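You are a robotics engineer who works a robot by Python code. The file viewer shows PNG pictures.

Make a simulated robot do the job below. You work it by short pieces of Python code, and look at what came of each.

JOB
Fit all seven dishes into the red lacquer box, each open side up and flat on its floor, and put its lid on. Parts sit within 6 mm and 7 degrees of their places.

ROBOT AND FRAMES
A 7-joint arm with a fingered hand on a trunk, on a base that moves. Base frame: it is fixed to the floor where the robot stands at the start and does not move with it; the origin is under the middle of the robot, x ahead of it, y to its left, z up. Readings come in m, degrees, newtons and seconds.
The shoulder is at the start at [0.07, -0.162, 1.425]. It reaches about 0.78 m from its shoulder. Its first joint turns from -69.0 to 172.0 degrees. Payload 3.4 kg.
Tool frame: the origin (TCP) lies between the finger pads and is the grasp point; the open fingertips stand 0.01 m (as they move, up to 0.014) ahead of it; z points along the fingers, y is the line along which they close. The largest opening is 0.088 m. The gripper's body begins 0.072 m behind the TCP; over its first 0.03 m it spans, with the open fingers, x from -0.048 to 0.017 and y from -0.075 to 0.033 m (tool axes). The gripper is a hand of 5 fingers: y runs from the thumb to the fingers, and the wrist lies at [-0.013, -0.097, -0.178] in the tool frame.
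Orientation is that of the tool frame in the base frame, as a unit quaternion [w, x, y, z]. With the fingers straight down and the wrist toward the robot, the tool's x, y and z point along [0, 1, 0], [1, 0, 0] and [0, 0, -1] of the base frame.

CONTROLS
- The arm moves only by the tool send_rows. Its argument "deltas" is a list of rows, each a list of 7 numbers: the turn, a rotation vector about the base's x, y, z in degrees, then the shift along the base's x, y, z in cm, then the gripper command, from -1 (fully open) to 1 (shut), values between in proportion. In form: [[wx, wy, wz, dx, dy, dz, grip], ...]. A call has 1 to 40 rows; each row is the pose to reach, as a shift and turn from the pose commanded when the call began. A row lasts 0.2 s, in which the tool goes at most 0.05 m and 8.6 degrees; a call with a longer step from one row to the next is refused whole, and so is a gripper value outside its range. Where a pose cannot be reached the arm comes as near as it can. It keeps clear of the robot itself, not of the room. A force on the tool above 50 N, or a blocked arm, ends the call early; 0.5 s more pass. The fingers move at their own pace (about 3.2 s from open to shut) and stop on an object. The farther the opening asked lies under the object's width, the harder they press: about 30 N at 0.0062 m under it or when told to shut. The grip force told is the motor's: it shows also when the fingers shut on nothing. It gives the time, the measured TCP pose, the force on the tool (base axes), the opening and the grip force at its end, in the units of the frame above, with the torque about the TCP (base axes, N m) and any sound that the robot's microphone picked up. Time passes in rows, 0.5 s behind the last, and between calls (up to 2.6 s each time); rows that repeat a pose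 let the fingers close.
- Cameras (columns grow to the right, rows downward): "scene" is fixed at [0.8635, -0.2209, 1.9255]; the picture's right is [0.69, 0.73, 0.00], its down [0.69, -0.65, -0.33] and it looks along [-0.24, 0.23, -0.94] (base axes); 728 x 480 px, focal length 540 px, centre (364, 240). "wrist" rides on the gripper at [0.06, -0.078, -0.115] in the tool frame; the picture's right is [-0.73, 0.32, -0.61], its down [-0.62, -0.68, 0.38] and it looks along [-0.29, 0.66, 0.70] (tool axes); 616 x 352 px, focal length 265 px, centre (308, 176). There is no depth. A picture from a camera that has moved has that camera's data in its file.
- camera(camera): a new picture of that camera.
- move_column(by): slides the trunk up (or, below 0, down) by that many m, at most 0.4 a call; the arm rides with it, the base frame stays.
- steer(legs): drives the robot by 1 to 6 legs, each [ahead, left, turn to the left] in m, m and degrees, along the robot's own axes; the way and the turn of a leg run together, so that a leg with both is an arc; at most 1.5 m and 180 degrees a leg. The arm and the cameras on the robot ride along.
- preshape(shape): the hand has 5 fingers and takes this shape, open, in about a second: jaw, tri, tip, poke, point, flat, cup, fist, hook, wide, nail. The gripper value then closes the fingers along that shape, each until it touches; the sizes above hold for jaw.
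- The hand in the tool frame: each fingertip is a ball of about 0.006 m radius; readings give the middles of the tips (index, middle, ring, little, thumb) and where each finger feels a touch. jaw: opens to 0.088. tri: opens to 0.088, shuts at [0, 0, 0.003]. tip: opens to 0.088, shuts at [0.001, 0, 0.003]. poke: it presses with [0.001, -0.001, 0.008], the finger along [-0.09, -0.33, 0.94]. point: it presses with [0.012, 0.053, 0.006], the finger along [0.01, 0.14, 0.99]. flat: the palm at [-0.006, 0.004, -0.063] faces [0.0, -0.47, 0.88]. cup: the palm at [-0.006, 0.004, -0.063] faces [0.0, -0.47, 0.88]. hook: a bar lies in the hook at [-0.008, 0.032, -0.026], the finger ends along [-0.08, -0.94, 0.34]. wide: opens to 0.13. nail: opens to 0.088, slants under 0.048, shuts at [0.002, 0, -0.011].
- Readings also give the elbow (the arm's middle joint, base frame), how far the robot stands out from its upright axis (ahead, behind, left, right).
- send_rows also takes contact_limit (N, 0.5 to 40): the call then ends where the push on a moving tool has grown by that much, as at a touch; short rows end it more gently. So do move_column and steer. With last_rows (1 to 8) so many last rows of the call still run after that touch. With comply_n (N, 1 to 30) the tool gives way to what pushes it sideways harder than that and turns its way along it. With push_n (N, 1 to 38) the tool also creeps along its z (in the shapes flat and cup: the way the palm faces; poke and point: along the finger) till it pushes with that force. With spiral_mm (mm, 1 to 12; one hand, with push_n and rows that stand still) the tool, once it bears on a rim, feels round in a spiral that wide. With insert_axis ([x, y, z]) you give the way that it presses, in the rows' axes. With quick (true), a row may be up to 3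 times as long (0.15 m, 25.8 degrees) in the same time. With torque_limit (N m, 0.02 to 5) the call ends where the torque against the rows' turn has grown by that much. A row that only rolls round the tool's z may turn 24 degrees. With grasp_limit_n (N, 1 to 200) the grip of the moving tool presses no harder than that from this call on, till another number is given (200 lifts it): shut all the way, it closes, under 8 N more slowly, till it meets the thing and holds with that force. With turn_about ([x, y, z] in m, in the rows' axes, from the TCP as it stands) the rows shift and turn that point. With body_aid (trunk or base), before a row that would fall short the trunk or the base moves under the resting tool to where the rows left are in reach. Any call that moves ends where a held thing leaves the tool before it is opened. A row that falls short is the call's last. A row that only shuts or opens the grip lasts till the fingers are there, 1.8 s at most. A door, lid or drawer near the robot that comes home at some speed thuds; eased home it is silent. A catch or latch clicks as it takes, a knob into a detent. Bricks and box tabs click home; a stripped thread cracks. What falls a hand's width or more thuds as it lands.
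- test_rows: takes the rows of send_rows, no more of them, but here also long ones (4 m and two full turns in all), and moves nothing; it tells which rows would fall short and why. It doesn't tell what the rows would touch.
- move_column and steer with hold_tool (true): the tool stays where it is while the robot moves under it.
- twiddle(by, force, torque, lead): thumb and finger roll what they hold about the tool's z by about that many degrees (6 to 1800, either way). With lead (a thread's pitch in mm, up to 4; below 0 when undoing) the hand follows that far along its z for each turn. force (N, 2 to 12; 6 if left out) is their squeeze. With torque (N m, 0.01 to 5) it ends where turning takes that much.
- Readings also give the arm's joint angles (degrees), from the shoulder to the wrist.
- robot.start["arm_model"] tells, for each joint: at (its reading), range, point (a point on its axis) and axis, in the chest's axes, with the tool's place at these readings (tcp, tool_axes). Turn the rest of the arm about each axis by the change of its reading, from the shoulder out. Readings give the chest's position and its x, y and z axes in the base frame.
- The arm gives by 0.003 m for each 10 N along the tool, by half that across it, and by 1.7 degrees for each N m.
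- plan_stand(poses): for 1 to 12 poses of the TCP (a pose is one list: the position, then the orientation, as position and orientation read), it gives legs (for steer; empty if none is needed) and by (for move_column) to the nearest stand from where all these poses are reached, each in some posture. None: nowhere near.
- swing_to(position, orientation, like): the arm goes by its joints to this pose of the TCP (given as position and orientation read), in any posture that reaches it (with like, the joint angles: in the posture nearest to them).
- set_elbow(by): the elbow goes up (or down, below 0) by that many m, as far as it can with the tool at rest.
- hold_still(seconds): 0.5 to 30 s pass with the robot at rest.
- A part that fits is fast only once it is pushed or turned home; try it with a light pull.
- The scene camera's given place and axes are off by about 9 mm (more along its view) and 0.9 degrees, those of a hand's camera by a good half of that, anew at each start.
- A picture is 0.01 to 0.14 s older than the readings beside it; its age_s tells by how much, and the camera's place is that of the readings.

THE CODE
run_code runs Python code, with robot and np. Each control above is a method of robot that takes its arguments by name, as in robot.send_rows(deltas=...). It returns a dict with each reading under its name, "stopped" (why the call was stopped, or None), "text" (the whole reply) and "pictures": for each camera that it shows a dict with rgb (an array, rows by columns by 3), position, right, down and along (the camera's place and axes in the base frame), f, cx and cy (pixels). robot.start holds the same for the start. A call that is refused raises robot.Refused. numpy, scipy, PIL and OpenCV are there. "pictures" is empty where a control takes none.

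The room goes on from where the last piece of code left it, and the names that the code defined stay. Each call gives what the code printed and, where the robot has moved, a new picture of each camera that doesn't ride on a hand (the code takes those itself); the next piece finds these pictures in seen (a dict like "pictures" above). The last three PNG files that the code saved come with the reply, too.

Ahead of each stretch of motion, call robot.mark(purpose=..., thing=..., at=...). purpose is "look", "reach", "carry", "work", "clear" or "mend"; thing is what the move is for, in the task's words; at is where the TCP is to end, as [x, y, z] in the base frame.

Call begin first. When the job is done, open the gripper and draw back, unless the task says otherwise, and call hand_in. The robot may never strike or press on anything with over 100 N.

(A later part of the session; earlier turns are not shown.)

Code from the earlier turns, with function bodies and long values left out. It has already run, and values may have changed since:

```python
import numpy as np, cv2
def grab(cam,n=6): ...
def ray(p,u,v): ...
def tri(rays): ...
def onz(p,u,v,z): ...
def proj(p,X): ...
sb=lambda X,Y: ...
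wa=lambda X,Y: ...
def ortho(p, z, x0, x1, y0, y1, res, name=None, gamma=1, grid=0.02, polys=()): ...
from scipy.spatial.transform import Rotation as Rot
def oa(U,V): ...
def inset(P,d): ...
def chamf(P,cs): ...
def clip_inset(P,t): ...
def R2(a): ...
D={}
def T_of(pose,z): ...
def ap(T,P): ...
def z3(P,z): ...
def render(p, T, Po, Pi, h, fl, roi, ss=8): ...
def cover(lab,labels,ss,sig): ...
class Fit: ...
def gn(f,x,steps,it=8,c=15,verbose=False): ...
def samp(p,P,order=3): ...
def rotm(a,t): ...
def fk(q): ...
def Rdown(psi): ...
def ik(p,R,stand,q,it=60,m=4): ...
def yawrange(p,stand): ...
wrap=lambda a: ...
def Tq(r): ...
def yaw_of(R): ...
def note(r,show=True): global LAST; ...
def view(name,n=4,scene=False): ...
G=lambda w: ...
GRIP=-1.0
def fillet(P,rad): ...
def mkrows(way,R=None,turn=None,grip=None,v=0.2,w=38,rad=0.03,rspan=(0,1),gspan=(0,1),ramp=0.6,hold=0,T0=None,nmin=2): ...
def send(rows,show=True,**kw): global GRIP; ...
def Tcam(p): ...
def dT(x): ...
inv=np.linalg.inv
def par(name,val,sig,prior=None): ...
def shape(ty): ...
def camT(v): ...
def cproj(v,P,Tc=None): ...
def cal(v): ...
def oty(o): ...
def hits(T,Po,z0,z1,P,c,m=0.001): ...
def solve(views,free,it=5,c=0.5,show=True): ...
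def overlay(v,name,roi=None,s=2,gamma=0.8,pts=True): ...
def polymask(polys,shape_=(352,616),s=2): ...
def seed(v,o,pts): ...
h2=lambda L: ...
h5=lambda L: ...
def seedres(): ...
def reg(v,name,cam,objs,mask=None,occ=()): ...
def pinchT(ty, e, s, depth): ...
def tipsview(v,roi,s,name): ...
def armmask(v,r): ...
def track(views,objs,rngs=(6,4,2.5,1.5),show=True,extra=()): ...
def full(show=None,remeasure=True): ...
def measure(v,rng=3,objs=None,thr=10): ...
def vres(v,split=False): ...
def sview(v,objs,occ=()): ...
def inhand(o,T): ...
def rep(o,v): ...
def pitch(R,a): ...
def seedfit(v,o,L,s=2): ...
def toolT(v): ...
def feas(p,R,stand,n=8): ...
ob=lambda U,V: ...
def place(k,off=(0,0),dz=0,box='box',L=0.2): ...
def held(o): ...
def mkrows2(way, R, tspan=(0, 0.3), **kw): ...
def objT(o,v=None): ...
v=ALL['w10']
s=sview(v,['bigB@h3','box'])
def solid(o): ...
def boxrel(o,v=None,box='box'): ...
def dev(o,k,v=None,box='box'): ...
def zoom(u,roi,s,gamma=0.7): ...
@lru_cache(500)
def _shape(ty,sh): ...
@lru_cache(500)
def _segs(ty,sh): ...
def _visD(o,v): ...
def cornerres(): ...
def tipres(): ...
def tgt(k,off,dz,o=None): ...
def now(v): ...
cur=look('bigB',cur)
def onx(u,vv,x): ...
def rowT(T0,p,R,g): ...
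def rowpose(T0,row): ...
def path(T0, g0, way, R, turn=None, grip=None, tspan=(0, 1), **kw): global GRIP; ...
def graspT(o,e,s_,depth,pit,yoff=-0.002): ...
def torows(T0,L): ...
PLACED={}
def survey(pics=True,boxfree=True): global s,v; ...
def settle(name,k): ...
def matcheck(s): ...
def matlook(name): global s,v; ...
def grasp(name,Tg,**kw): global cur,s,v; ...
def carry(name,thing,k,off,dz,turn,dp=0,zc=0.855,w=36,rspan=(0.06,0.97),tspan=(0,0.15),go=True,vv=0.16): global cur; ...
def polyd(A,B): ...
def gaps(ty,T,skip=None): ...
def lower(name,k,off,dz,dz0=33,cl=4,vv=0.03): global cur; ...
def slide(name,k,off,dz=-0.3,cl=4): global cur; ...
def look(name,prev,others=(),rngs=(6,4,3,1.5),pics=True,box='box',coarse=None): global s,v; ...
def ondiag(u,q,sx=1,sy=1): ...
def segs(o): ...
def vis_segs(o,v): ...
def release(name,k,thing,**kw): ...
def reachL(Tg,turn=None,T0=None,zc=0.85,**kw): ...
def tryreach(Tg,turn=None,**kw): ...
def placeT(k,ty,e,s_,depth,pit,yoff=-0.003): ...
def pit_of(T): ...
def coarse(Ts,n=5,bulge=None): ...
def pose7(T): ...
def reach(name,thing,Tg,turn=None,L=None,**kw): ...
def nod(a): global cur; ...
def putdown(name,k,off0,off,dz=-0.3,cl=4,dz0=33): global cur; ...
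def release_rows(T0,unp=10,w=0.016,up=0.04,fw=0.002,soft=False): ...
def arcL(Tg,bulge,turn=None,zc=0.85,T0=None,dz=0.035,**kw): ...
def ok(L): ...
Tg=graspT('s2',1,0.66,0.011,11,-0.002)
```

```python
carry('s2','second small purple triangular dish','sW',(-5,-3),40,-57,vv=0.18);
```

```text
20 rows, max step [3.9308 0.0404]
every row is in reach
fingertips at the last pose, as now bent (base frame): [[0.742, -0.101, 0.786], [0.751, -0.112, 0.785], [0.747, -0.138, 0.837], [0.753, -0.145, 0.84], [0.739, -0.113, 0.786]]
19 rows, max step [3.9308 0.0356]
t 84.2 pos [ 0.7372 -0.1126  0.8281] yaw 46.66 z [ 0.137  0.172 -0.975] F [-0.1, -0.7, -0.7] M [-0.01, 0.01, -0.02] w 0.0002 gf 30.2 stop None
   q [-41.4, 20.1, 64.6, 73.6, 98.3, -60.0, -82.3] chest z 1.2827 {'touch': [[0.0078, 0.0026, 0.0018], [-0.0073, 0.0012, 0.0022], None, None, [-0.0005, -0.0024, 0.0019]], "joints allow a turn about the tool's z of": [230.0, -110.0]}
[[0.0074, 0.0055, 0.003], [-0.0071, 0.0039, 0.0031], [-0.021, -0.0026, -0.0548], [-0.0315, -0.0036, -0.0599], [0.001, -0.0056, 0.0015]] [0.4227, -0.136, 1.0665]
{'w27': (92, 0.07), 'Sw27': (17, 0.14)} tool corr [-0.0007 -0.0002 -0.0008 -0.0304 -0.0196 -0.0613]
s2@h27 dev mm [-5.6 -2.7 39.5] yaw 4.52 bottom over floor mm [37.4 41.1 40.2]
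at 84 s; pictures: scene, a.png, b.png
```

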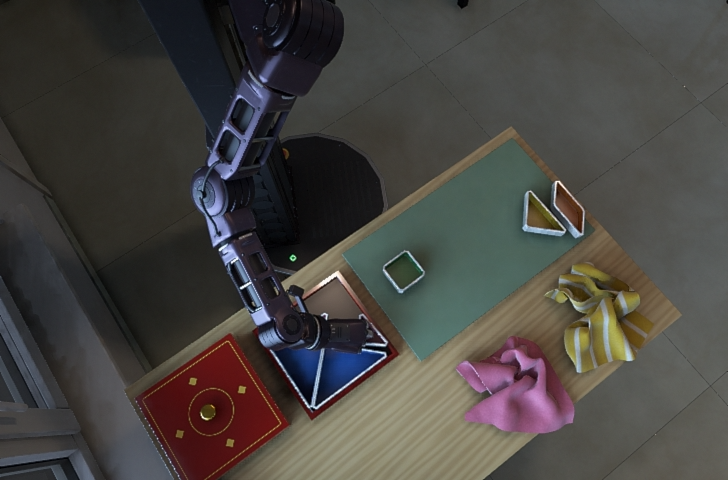

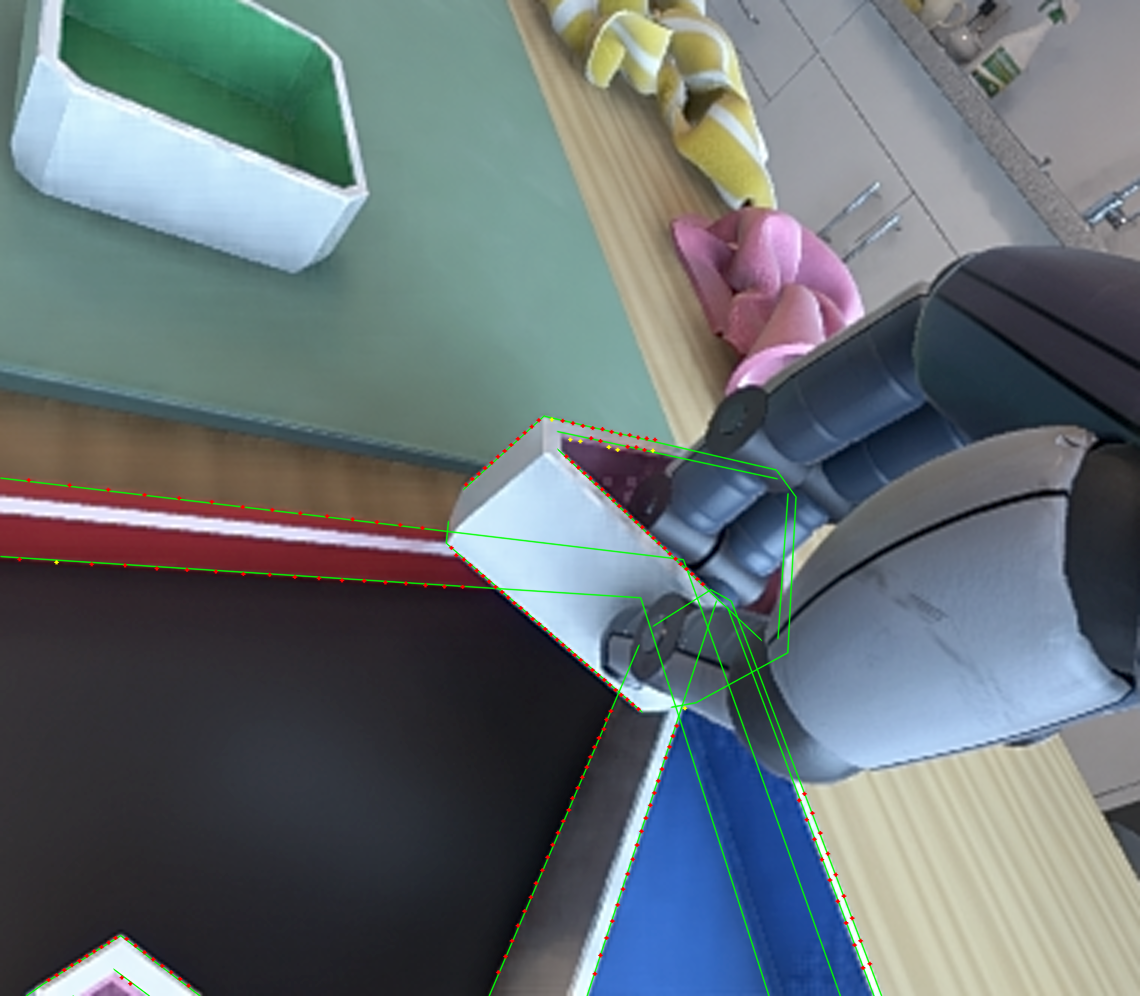

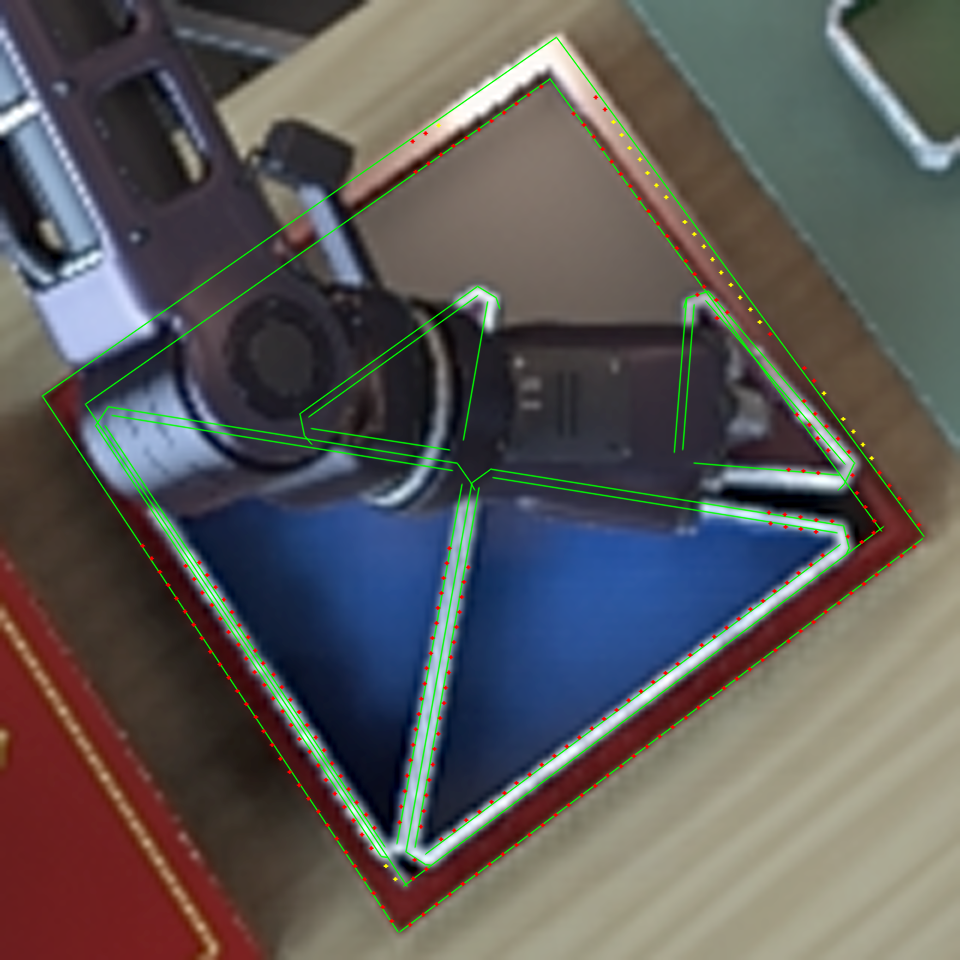

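```python
putdown('s2','sW',(-4,-2.5),(4.2,-0.2))
```

```text
gaps mm {'left': 4.1, 'bigA@b': 5.8}
gaps mm {'far': 6.0, 'left': 1.8, 'bigA@b': 1.6}
every row is in reach
t 87.0 pos [ 0.7454 -0.1102  0.7879] yaw 42.76 z [ 0.202  0.169 -0.965] F [-0.5, -0.4, 0.7] M [-0.05, 0.04, -0.05] w 0.0002 gf 29.8 stop None
   q [-34.5, 19.0, 64.9, 64.0, 98.8, -56.7, -91.2] chest z 1.2827 {'touch': [[0.0069, 0.0011, 0.0025], [-0.007, 0.0004, 0.0018], None, None, [-0.0009, -0.0035, 0.0019]], "joints allow a turn about the tool's z of": [220.0, -100.0]}
[[0.0077, 0.0037, 0.002], [-0.0068, 0.0033, 0.0033], [-0.021, -0.0026, -0.0548], [-0.0315, -0.0036, -0.0599], [0.0, -0.0056, 0.0008]]
{'w28': (88, 0.08), 'Sw28': (17, 0.08)} tool corr [ 0.0004 -0.0009  0.0001 -0.047  -0.0181 -0.0005]
s2@h28 dev mm [ 3.3 -0.8 -0. ] yaw 2.96 bottom over floor mm [ 0.5 -0.3 -0.2]
gaps mm {'far': 7.4, 'left': 0.5, 'bigA@b': 1.0}
at 87 s; pictures: scene, a.png, b.png
```

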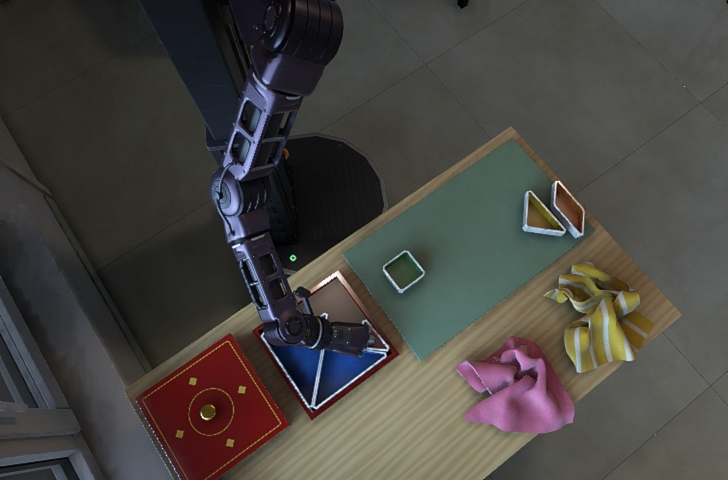

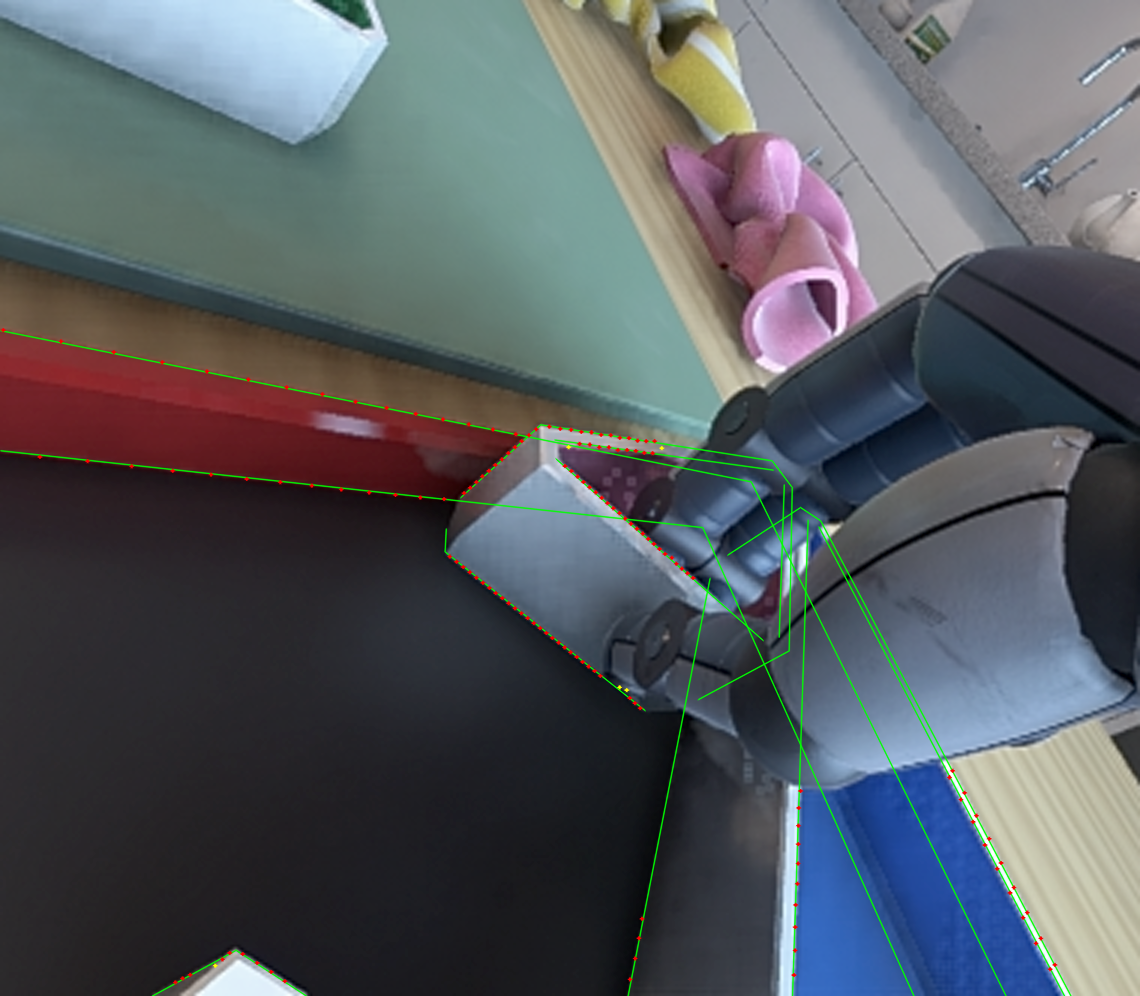

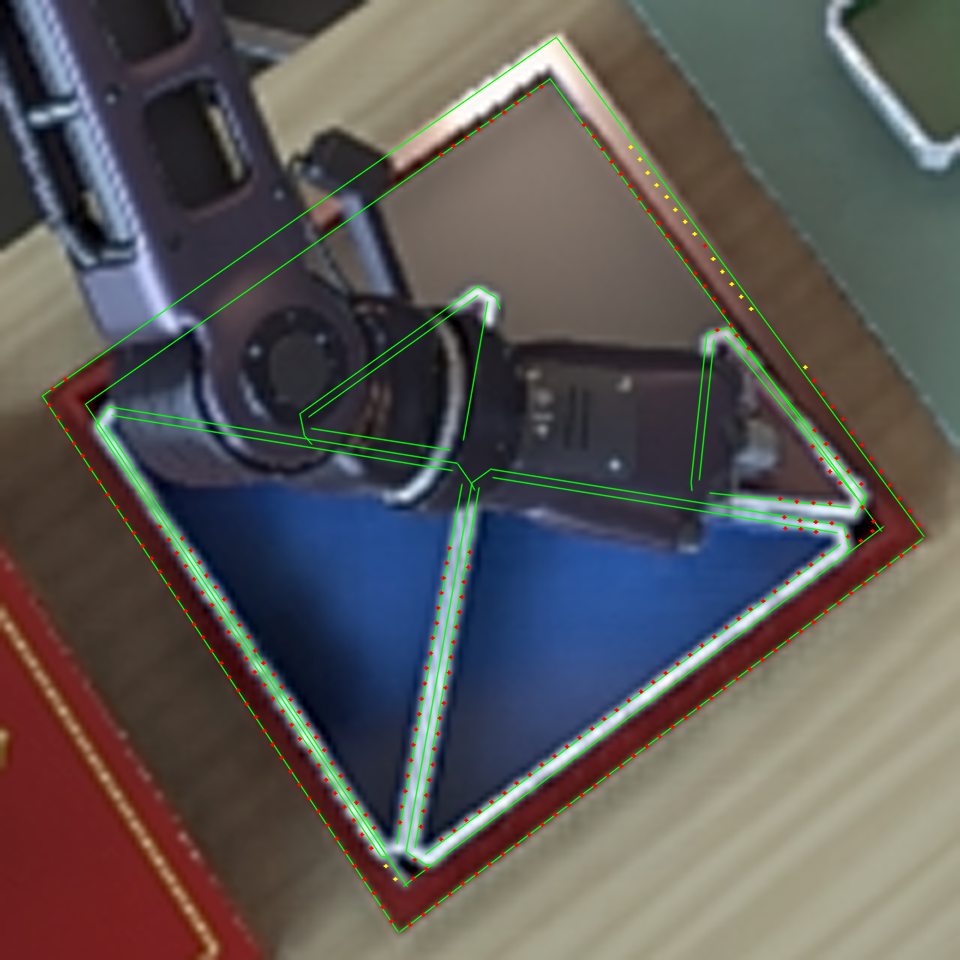

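```python
def true_up(name,k,off,dz=0.0):
    global cur
    T0=now(v);d,a=dev(cur,k,v);c=ap(objT(cur,v),[[0,0,-0.015]])[0]
    sh=objT('box')[:3,:3]@np.r_[np.array(off)/1000-d[:2],dz/1000]
    T=dT([*(c+sh),0,0,-a])@dT([*-c,0,0,0])@T0
    r=send(mkrows([T[:3,3]],T[:3,:3],v=0.02,T0=T0,nmin=2));cur=look(name,cur,PLACED);dev(cur,k,v);gaps(D[name]['ty'],objT(cur,v))
true_up('s2','sW',(3.9,0.2),0.2)
release('s2','sW','second small purple triangular dish',unp=0,w=0.014,fw=-0.001,soft=True);matcheck(s)
Tg=graspT('sq',0,0.5,0.011,17,-0.002)
for e in(0,1):coarse([graspT('sq',e,0.5,0.011,17),placeT('sq','sq',3,0.5,0.011,17),graspT('par',3,0.6,0.011,12),placeT('par','parL',3,0.6,0.011,17)])
```

```text
s2@h28 dev mm [ 3.3 -0.8 -0. ] yaw 2.96 bottom over floor mm [ 0.5 -0.3 -0.2]
t 87.6 pos [ 0.7474 -0.1104  0.7879] yaw 39.67 z [ 0.207  0.161 -0.965] F [-0.1, -0.6, -0.7] M [0.0, -0.01, -0.01] w 0.0002 gf 30.1 stop None
   q [-34.5, 17.5, 64.8, 66.5, 97.6, -54.0, -88.0] chest z 1.2827 {'touch': [[0.0069, 0.0013, 0.0018], [-0.0071, 0.001, 0.0022], None, None, [-0.0006, -0.0029, 0.0023]], "joints allow a turn about the tool's z of": [220.0, -110.0]}
{'w29': (89, 0.08), 'Sw29': (20, 0.08)} tool corr [ 0.0003  0.0005 -0.0004 -0.0004  0.0189  0.0147]
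s2@h29 dev mm [5.3 0.7 0.1] yaw 0.95 bottom over floor mm [ 0.6 -0.2 -0.3]
gaps mm {'far': 5.1, 'left': 0.2, 'bigA@b': 1.2}
t 89.9 pos [ 0.7453 -0.1104  0.8274] yaw 39.78 z [ 0.207  0.161 -0.965] F [0.4, -1.0, -1.0] M [0.01, 0.0, 0.02] w 0.0132 gf 0.1 stop None
   q [-39.7, 16.4, 65.7, 77.2, 96.1, -53.8, -78.6] chest z 1.2827 {"joints allow a turn about the tool's z of": [230.0, -130.0]}
box moved [-0.0274  0.1821 -0.0617] tool corr [-0.0006 -0.001   0.0003  0.0048  0.0082 -0.0137] {'w30': (173, 0.14), 'Sw30': (297, 0.12)}
bigB@b dev mm [ 2.1 -1.3  0. ] yaw -0.04 bottom over floor mm [0. 0. 0.]
bigA@b dev mm [ 1.3 -2.4  0. ] yaw -0.21 bottom over floor mm [0. 0. 0.]
s1@b dev mm [ 1.7 -3.3  0. ] yaw -0.19 bottom over floor mm [0. 0. 0.]
s2@b dev mm [5.2 0.7 0. ] yaw 0.87 bottom over floor mm [0. 0. 0.]
mat: {'sq': (52, 0.08), 'med': (85, 0.09), 'par': (79, 0.08)}
28 rows, max step [17.8251  0.1194]
[(-7, 17), (-52, 17), (37, 12), (-52, 17)] would fall short: row 4 (row 4: the arm would meet the robot's body; short by 0.019 m and 5.0 degrees; another posture of the arm reaches the last pose; with body_aid the robot looks for a place from which the rows are in reach)
28 rows, max step [27.1007  0.1194]
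[(83, 17), (-52, 17), (37, 12), (-52, 17)] would fall short: row 11 (row 11: the arm would meet the robot's body; short by 0.011 m and 13.0 degrees; another posture of the arm reaches the last pose; with body_aid the robot looks for a place from which the rows are in reach)
at 90 s; pictures: scene, a.png, b.png
```

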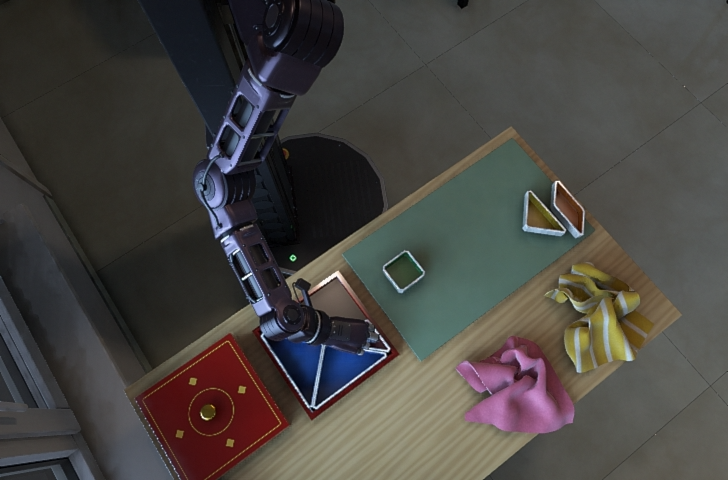

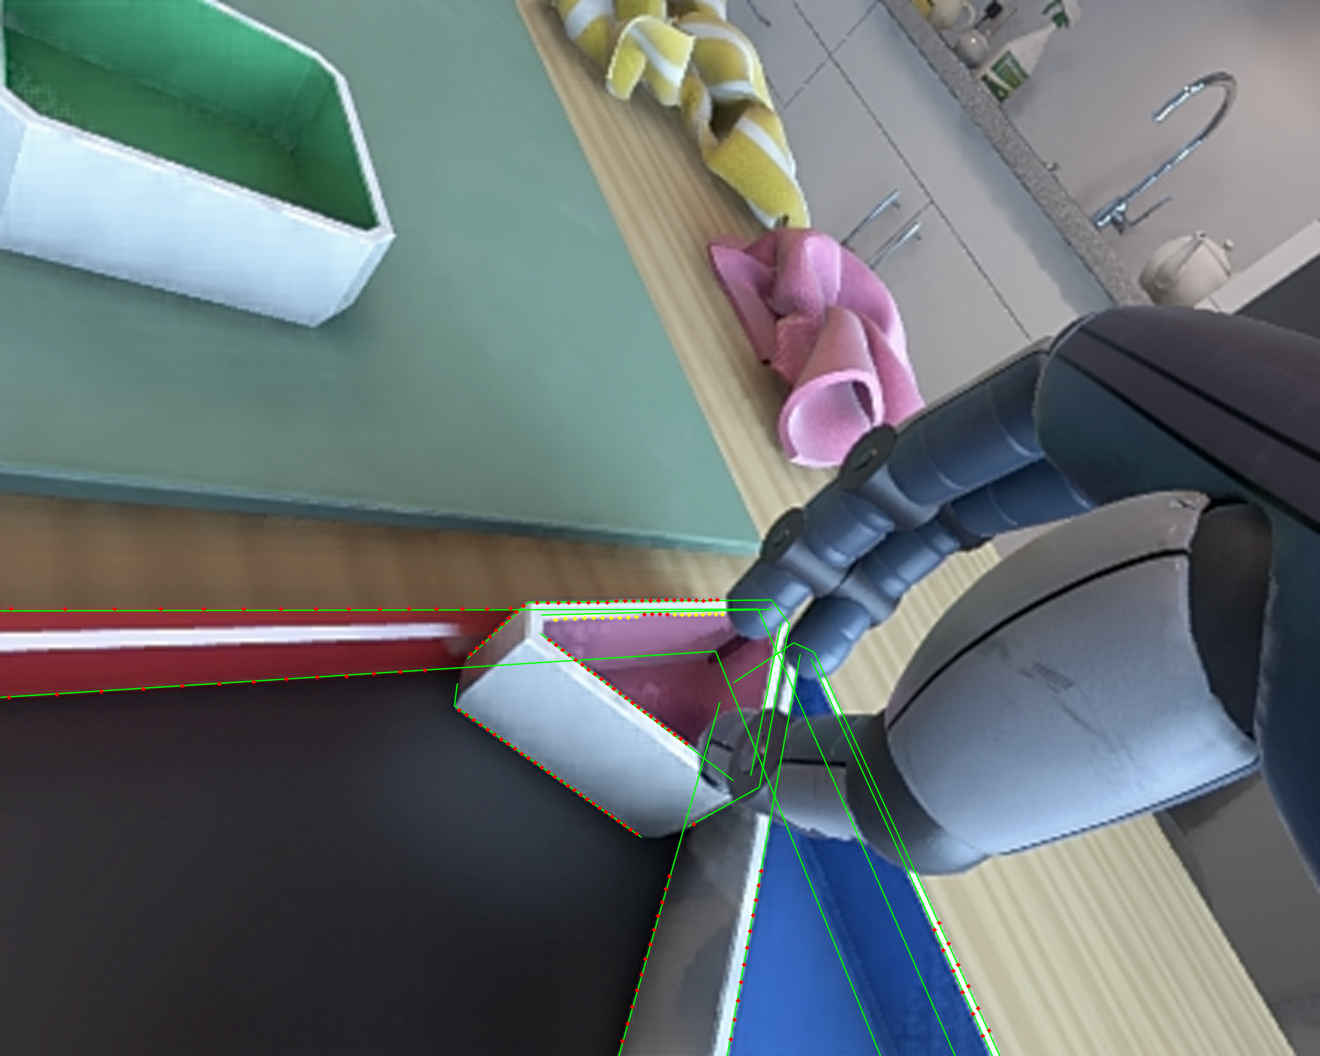

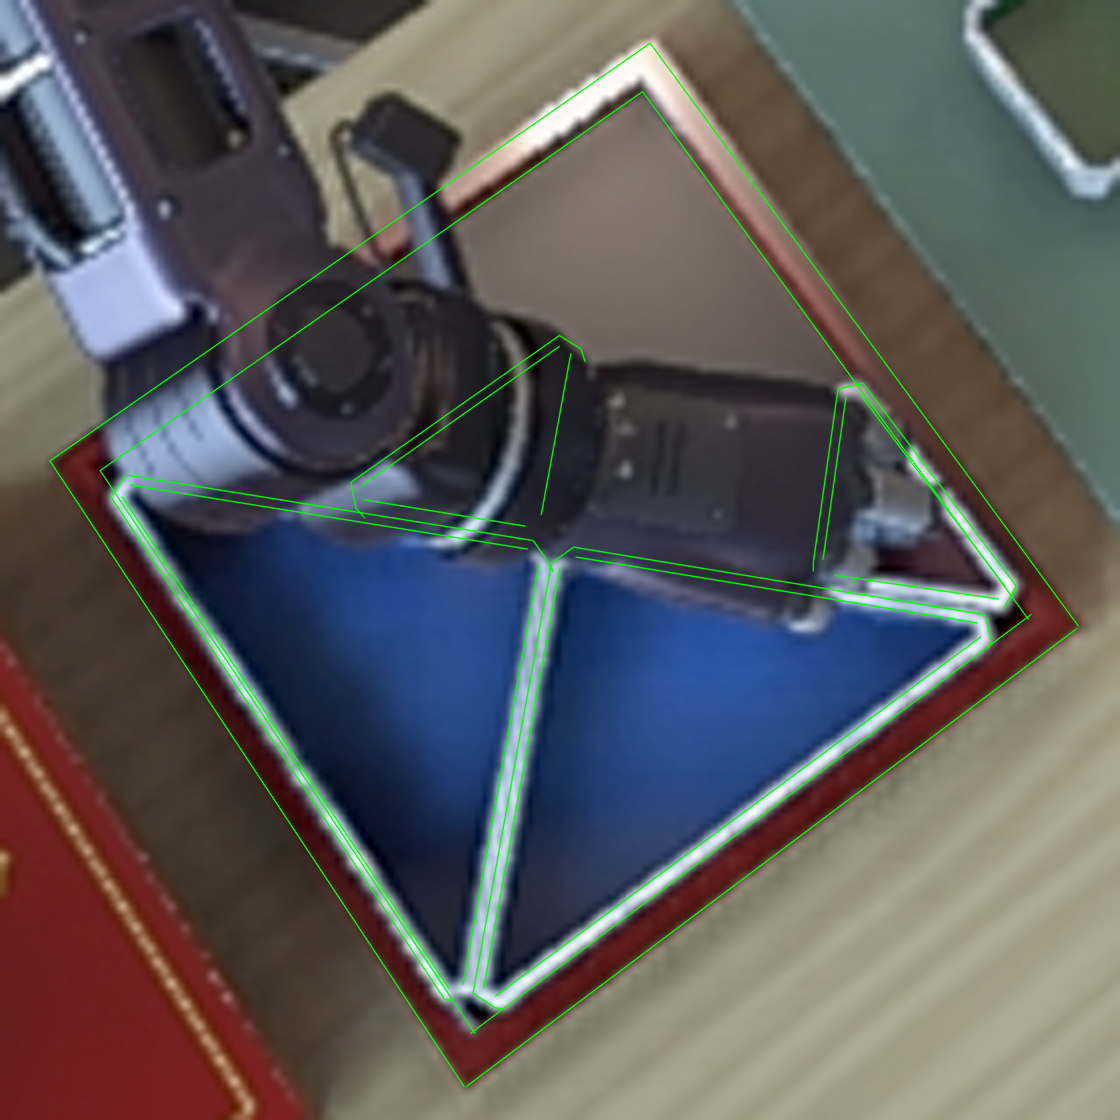

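```python
P=shape('parL')[0];print(ap(objT('par'),z3(P,0)),ap(objT('med'),z3(shape('med')[1],0)))
Tg=graspT('par',3,0.7,0.011,15,-0.002);print(Tg[:3,3],yaw_of(Tg))
print('med in tool-level frame',ap(inv(graspT('par',3,0.7,0.011,0,-0.002))@objT('med'),z3(shape('med')[1],0)))
print('par in tool-level frame',ap(inv(graspT('par',3,0.7,0.011,0,-0.002))@objT('par'),z3(shape('parL')[2],0)))
for b in(0,0.04): ok(arcL(Tg,b)+[(Tg,GRIP)])
coarse([Tg,placeT('par','parL',3,0.7,0.011,17),graspT('sq',0,0.5,0.011,17),placeT('sq','sq',3,0.5,0.011,17)])
```

```text
[[0.8231 0.4025 0.799 ]
 [0.919  0.3886 0.799 ]
 [0.8785 0.4427 0.799 ]
 [0.7826 0.4566 0.799 ]] [[0.8826 0.3696 0.799 ]
 [0.8805 0.377  0.799 ]
 [0.7652 0.3908 0.799 ]
 [0.7615 0.3841 0.799 ]
 [0.8114 0.3207 0.799 ]
 [0.8192 0.3198 0.799 ]]
[0.8104 0.4183 0.788 ] 36.78223777468218
med in tool-level frame [[-0.0822  0.0287 -0.011 ]
 [-0.075   0.0314 -0.011 ]
 [ 0.005  -0.0526 -0.011 ]
 [ 0.0019 -0.0596 -0.011 ]
 [-0.0787 -0.0577 -0.011 ]
 [-0.0842 -0.0519 -0.011 ]]
par in tool-level frame [[-0.0192  0.0034 -0.011 ]
 [-0.0823  0.0665 -0.011 ]
 [-0.0223  0.0665 -0.011 ]
 [ 0.0408  0.0034 -0.011 ]]
19 rows, max step [0.1919 0.0355]
every row is in reach
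20 rows, max step [0.1813 0.035 ]
every row is in reach
28 rows, max step [17.8017  0.1198]
[(37, 15), (-52, 17), (-7, 17), (-52, 17)] every row is in reach
at 90 s; pictures: scene
```

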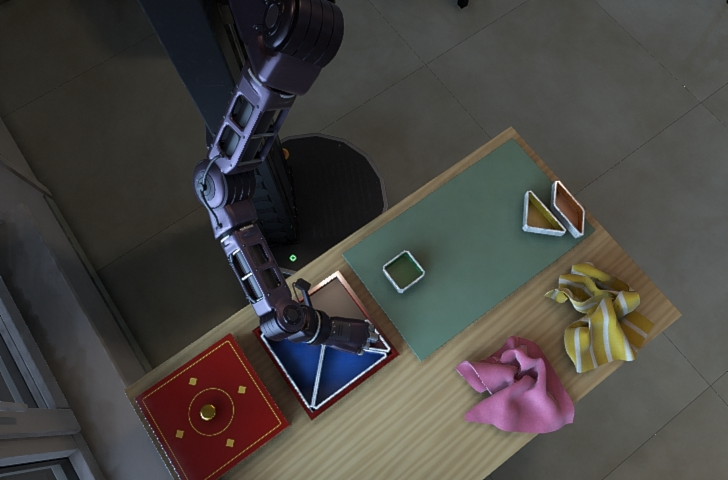

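```python
Tg=graspT('par',3,0.74,0.011,17,-0.002)
reach('par','orange parallelogram dish',Tg,L=arcL(Tg,0,grip=G(0.017)))
track([s],list(PLACED)+['box'],(3,1.5),show=False)
for o,k in PLACED.items():dev(o,k)
overlay(s,'b.png',(245,265,405,425),6)
```

```text
19 rows, max step [0.2143 0.0354]
every row is in reach
18 rows, max step [0.2143 0.0354]
t 94.0 pos [0.8119 0.4192 0.8223] yaw 36.85 z [ 0.234  0.171 -0.957] F [-1.0, -0.2, -1.0] M [-0.02, -0.02, -0.02] w 0.0152 gf 0.0 stop None
   q [13.9, 12.1, 2.9, 74.3, -5.9, -37.1, 20.8] chest z 1.2836 {"joints allow a turn about the tool's z of": [100.0, -40.0]}
[[0.0072, 0.0138, 0.0032], [-0.0066, 0.0142, 0.0032], [-0.0212, -0.0061, -0.0462], [-0.0315, -0.0077, -0.0514], [-0.0004, -0.0151, 0.0024]] [0.5285, 0.1282, 1.002]
n_w31 [-0.0006 -0.0001  0.0007 -0.0118 -0.0332  0.0033] +- [0.0001 0.0001 0.0002 0.0923 0.0718 0.0825]
{'w31': (163, 0.12)}
mat: {'sq': (52, 0.05), 'med': (82, 0.11), 'par': (49, 0.13)}
bigB@b dev mm [ 2.2 -1.1  0. ] yaw -0.10 bottom over floor mm [0. 0. 0.]
bigA@b dev mm [ 1.4 -2.5  0. ] yaw -0.15 bottom over floor mm [0. 0. 0.]
s1@b dev mm [ 1.4 -3.4  0. ] yaw 0.32 bottom over floor mm [0. 0. 0.]
s2@b dev mm [4.8 0.6 0. ] yaw 1.19 bottom over floor mm [0. 0. 0.]
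at 94 s; pictures: scene, a.png, b.png
```

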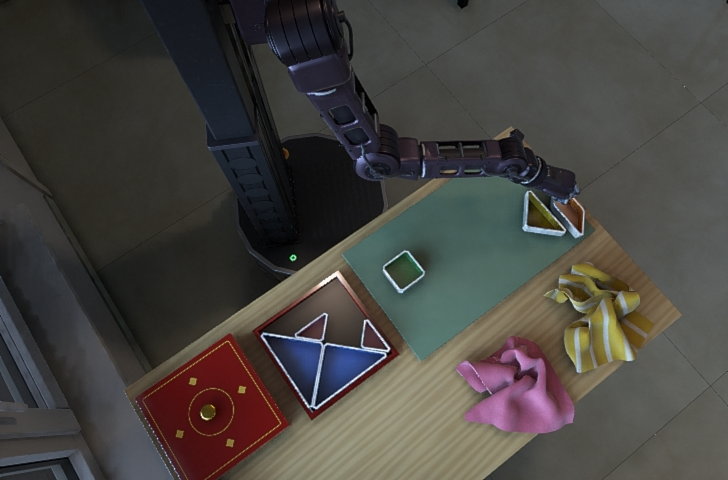

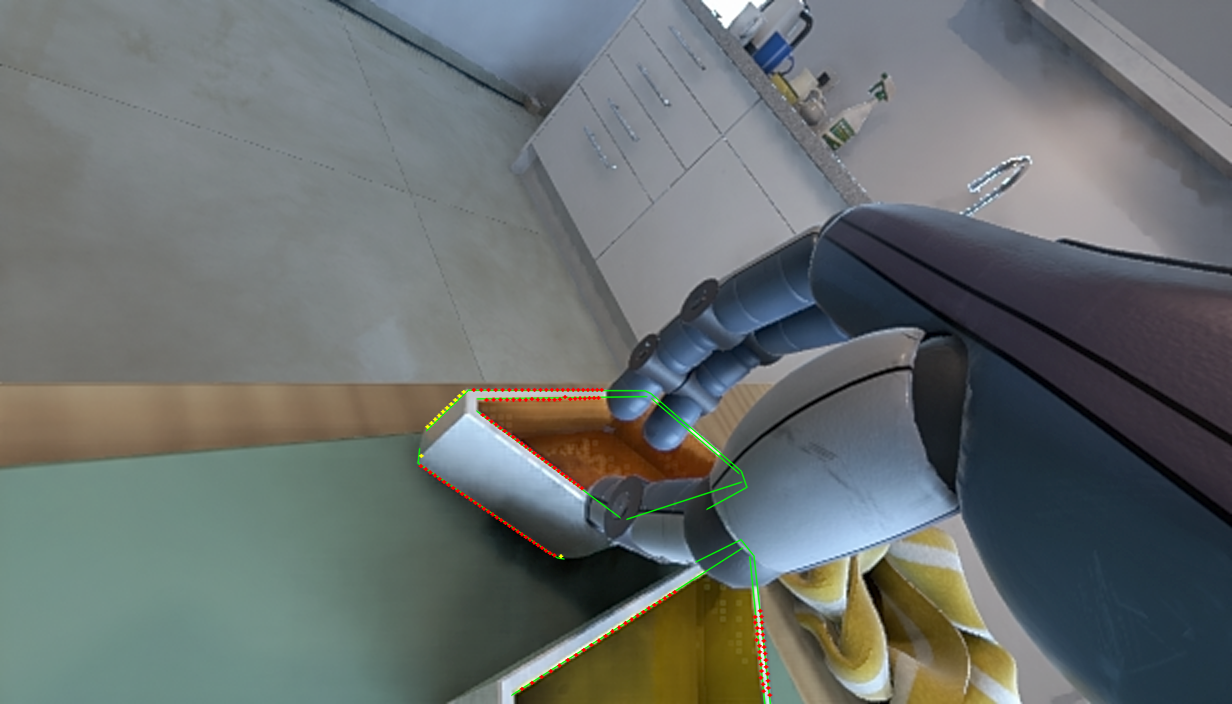

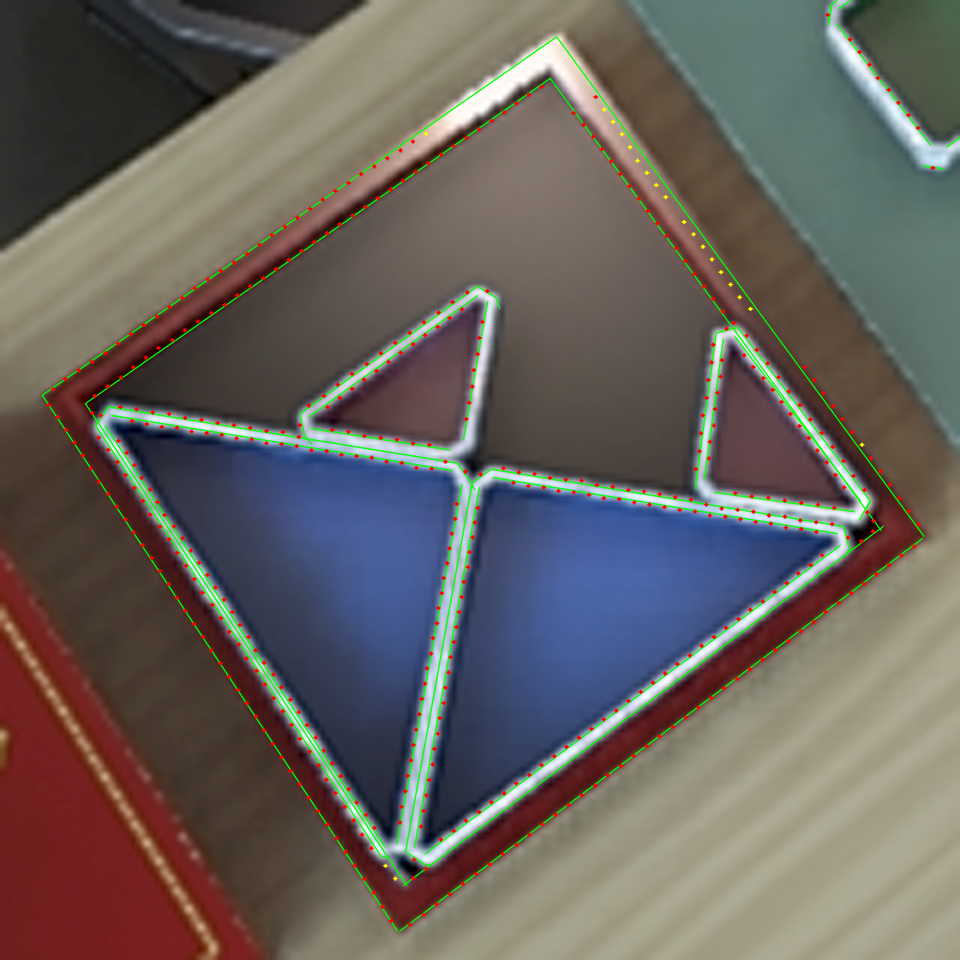

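```python
grasp('par',Tg)
```

```text
9 rows, max step [0.0567 0.0093]
t 97.9 pos [0.8125 0.4135 0.7881] yaw 36.36 z [ 0.239  0.174 -0.955] F [0.4, -0.3, 0.0] M [-0.02, 0.02, -0.03] w 0.0 gf 29.6 stop None
   q [14.7, 10.6, 4.2, 65.1, -9.0, -28.3, 22.3] chest z 1.2836 {'mean force': [-0.02, 0.13, 0.13], 'touch': [[0.007, 0.0004, 0.0029], [-0.0083, 0.0035, 0.0017], None, None, [-0.0013, -0.0016, 0.0027]], "joints allow a turn about the tool's z of": [90.0, -30.0]}
[[0.008, 0.0035, 0.0035], [-0.0096, 0.0059, 0.0025], [-0.021, -0.0048, -0.0531], [-0.0309, -0.0049, -0.0587], [-0.0011, -0.005, 0.0018]]
par@h32 [-0.0048  0.0027  0.0015  1.8915 -1.7454  9.2678] +- [0.0004 0.0004 0.0006 0.3829 0.4955 0.2993]
n_w32 [-0.0002 -0.0004  0.0002 -0.049  -0.0128  0.0071] +- [0.0002 0.0001 0.0002 0.0877 0.089  0.0948]
{'w32': (179, 0.13), 'Sw32': (150, 0.08)}
par@h32 pos [0.8463 0.4256 0.8002] yaw 1.01 tilt(dir of up) deg [-1.9 -1.8] bottom z [0.7689 0.7718 0.772  0.7691]
tips in dish [[-0.0372 -0.0019 -0.0134]
 [-0.0253 -0.0151 -0.0117]
 [-0.039  -0.0143 -0.0139]]
at 98 s; pictures: scene, a.png
```

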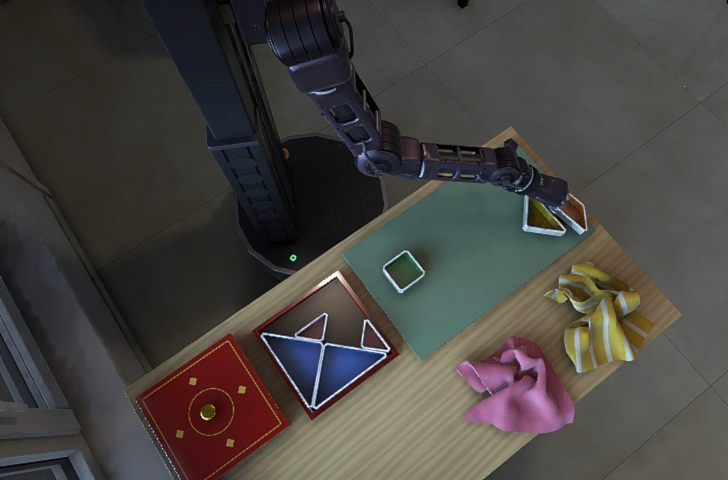

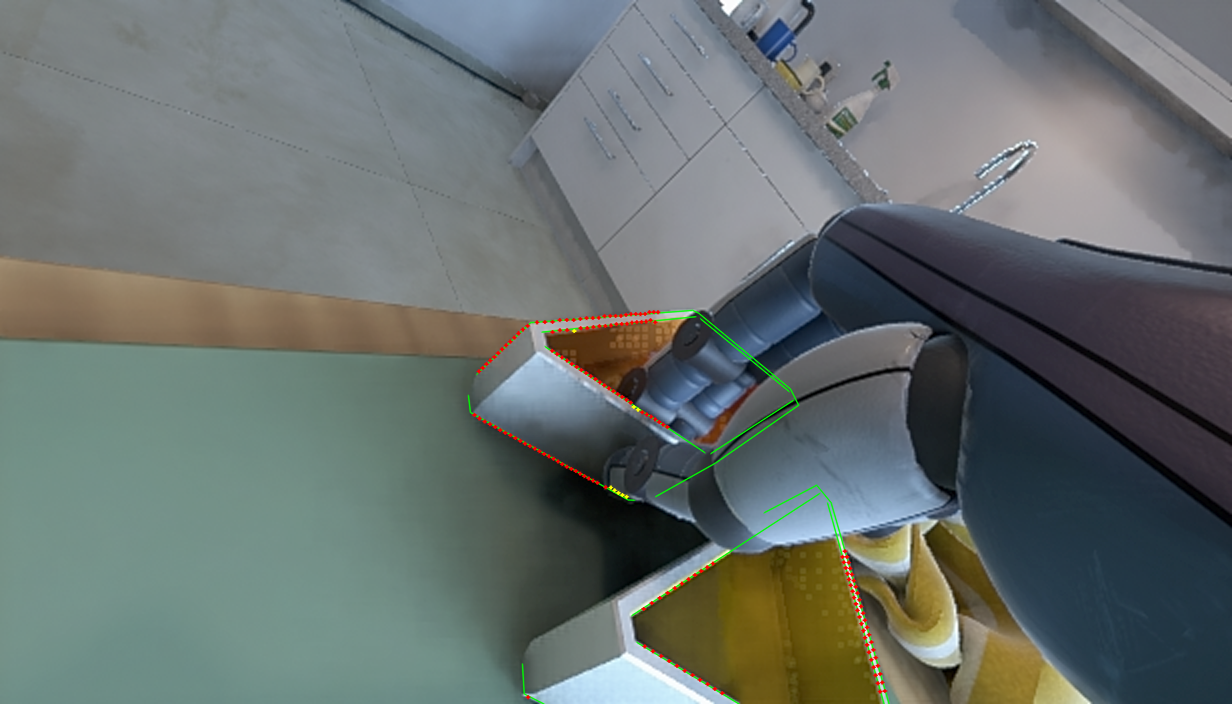

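```python
carry('par','orange parallelogram dish','par',(1,6),41,-98,vv=0.17);
```

```text
24 rows, max step [5.4343 0.0414]
would fall short: row 19, 20, 21 (row 19: the arm would meet the robot's body; short by 0.008 m and 1.0 degrees; another posture of the arm reaches the last pose; with body_aid the robot looks for a place from which the rows are in reach)
fingertips at the last pose, as now bent (base frame): [[0.623, -0.151, 0.785], [0.611, -0.161, 0.787], [0.588, -0.145, 0.839], [0.578, -0.148, 0.844], [0.612, -0.148, 0.785]]
at 98 s; pictures: scene
```

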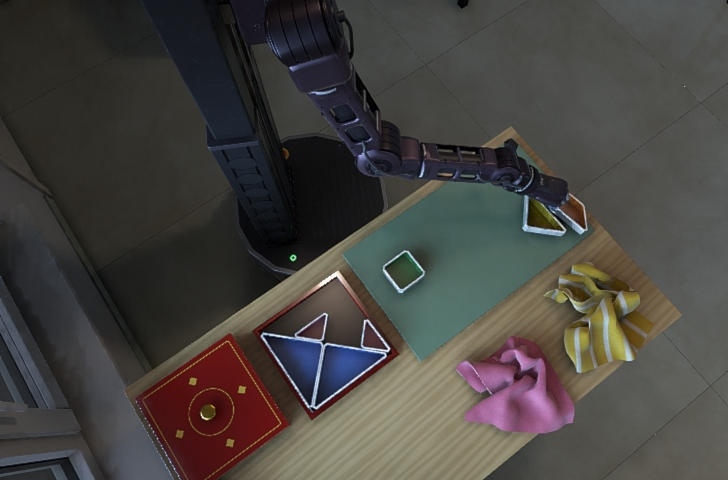

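```python
def carryL(k,off,dz,turn,bulge,zc=0.85,**kw):
    Tt=tgt(k,off,dz);kw={**dict(rspan=(0.06,0.97),tspan=(0,0.15),w=36,v=0.17,ramp=0.6,lead=0.0),**kw}
    return arcL(Tt,bulge,turn,zc=zc,dz=0,**kw)
def wiggle(T,a=6):
    out=[]
    for dy,dp,dz in[(a,0,0),(-a,0,0),(0,a,0),(0,-a,0),(0,0,-0.04),(a,0,-0.04),(-a,0,-0.04),(0,a,-0.04)]:
        U=T.copy();U[:3,:3]=Rot.from_euler('z',dy,degrees=True).as_matrix()@pitch(T[:3,:3],dp);U[2,3]+=dz;out.append((U,GRIP))
    return out
for b in(0.02,0.04,0.07):
    L=carryL('par',(1,6),41,-98,b);ok(L+wiggle(L[-1][0]))
```

```text
31 rows, max step [12.    0.04]
every row is in reach
31 rows, max step [12.    0.04]
every row is in reach
31 rows, max step [12.    0.04]
every row is in reach
at 98 s; pictures: scene
```

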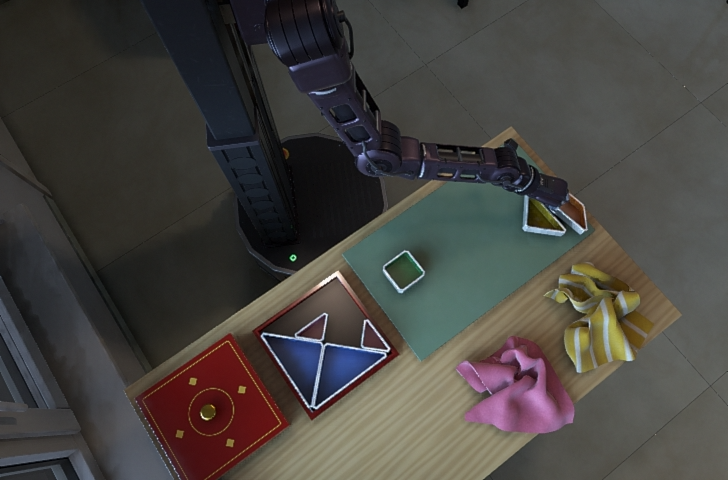

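```python
def carry2(name,thing,k,L):
    global cur
    if not ok(L+wiggle(L[-1][0],3)):return
    robot.mark(purpose='carry',thing=thing,at=tgt(k,(0,0),0)[:3,3].tolist())
    r=send(torows(now(v),L));print(r['fingertips'],r['elbow'])
    cur=look(name,cur,PLACED);dev(cur,k,v);gaps(D[name]['ty'],objT(cur,v))
carry2('par','orange parallelogram dish','par',carryL('par',(1,6),41,-98,0.04,zc=0.855))
```

```text
31 rows, max step [6.   0.04]
every row is in reach
23 rows, max step [5.428  0.0334]
t 103.6 pos [ 0.6168 -0.1442  0.83  ] yaw -61.51 z [ 0.115 -0.219 -0.969] F [0.7, 0.1, -0.9] M [-0.02, 0.01, 0.0] w 0.0 gf 30.2 stop None
   q [-50.1, 0.9, 36.3, 116.9, -24.7, -76.2, 98.1] chest z 1.2853 {'touch': [[0.0074, 0.0007, 0.0027], [-0.0077, 0.0014, 0.0018], None, None, [0.0004, -0.0025, 0.0032]], "joints allow a turn about the tool's z of": [0.0, -60.0]}
[[0.0072, 0.0045, 0.0041], [-0.0076, 0.0057, 0.0026], [-0.0224, -0.0039, -0.055], [-0.0306, -0.0039, -0.0593], [0.0011, -0.0047, 0.0017]] [0.3079, -0.1076, 1.0687]
{'w33': (101, 0.15), 'Sw33': (67, 0.11)} tool corr [-0.0012 -0.0006  0.0009  0.1112  0.0742  0.0609]
par@h33 dev mm [-0.5  6.3 42.6] yaw -5.52 bottom over floor mm [41.7 42.  43.4 43.1]
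gaps mm {'near': -4.8, 'bigB@b': 9.6, 's1@b': -1.4}
at 104 s; pictures: scene, a.png, b.png
```

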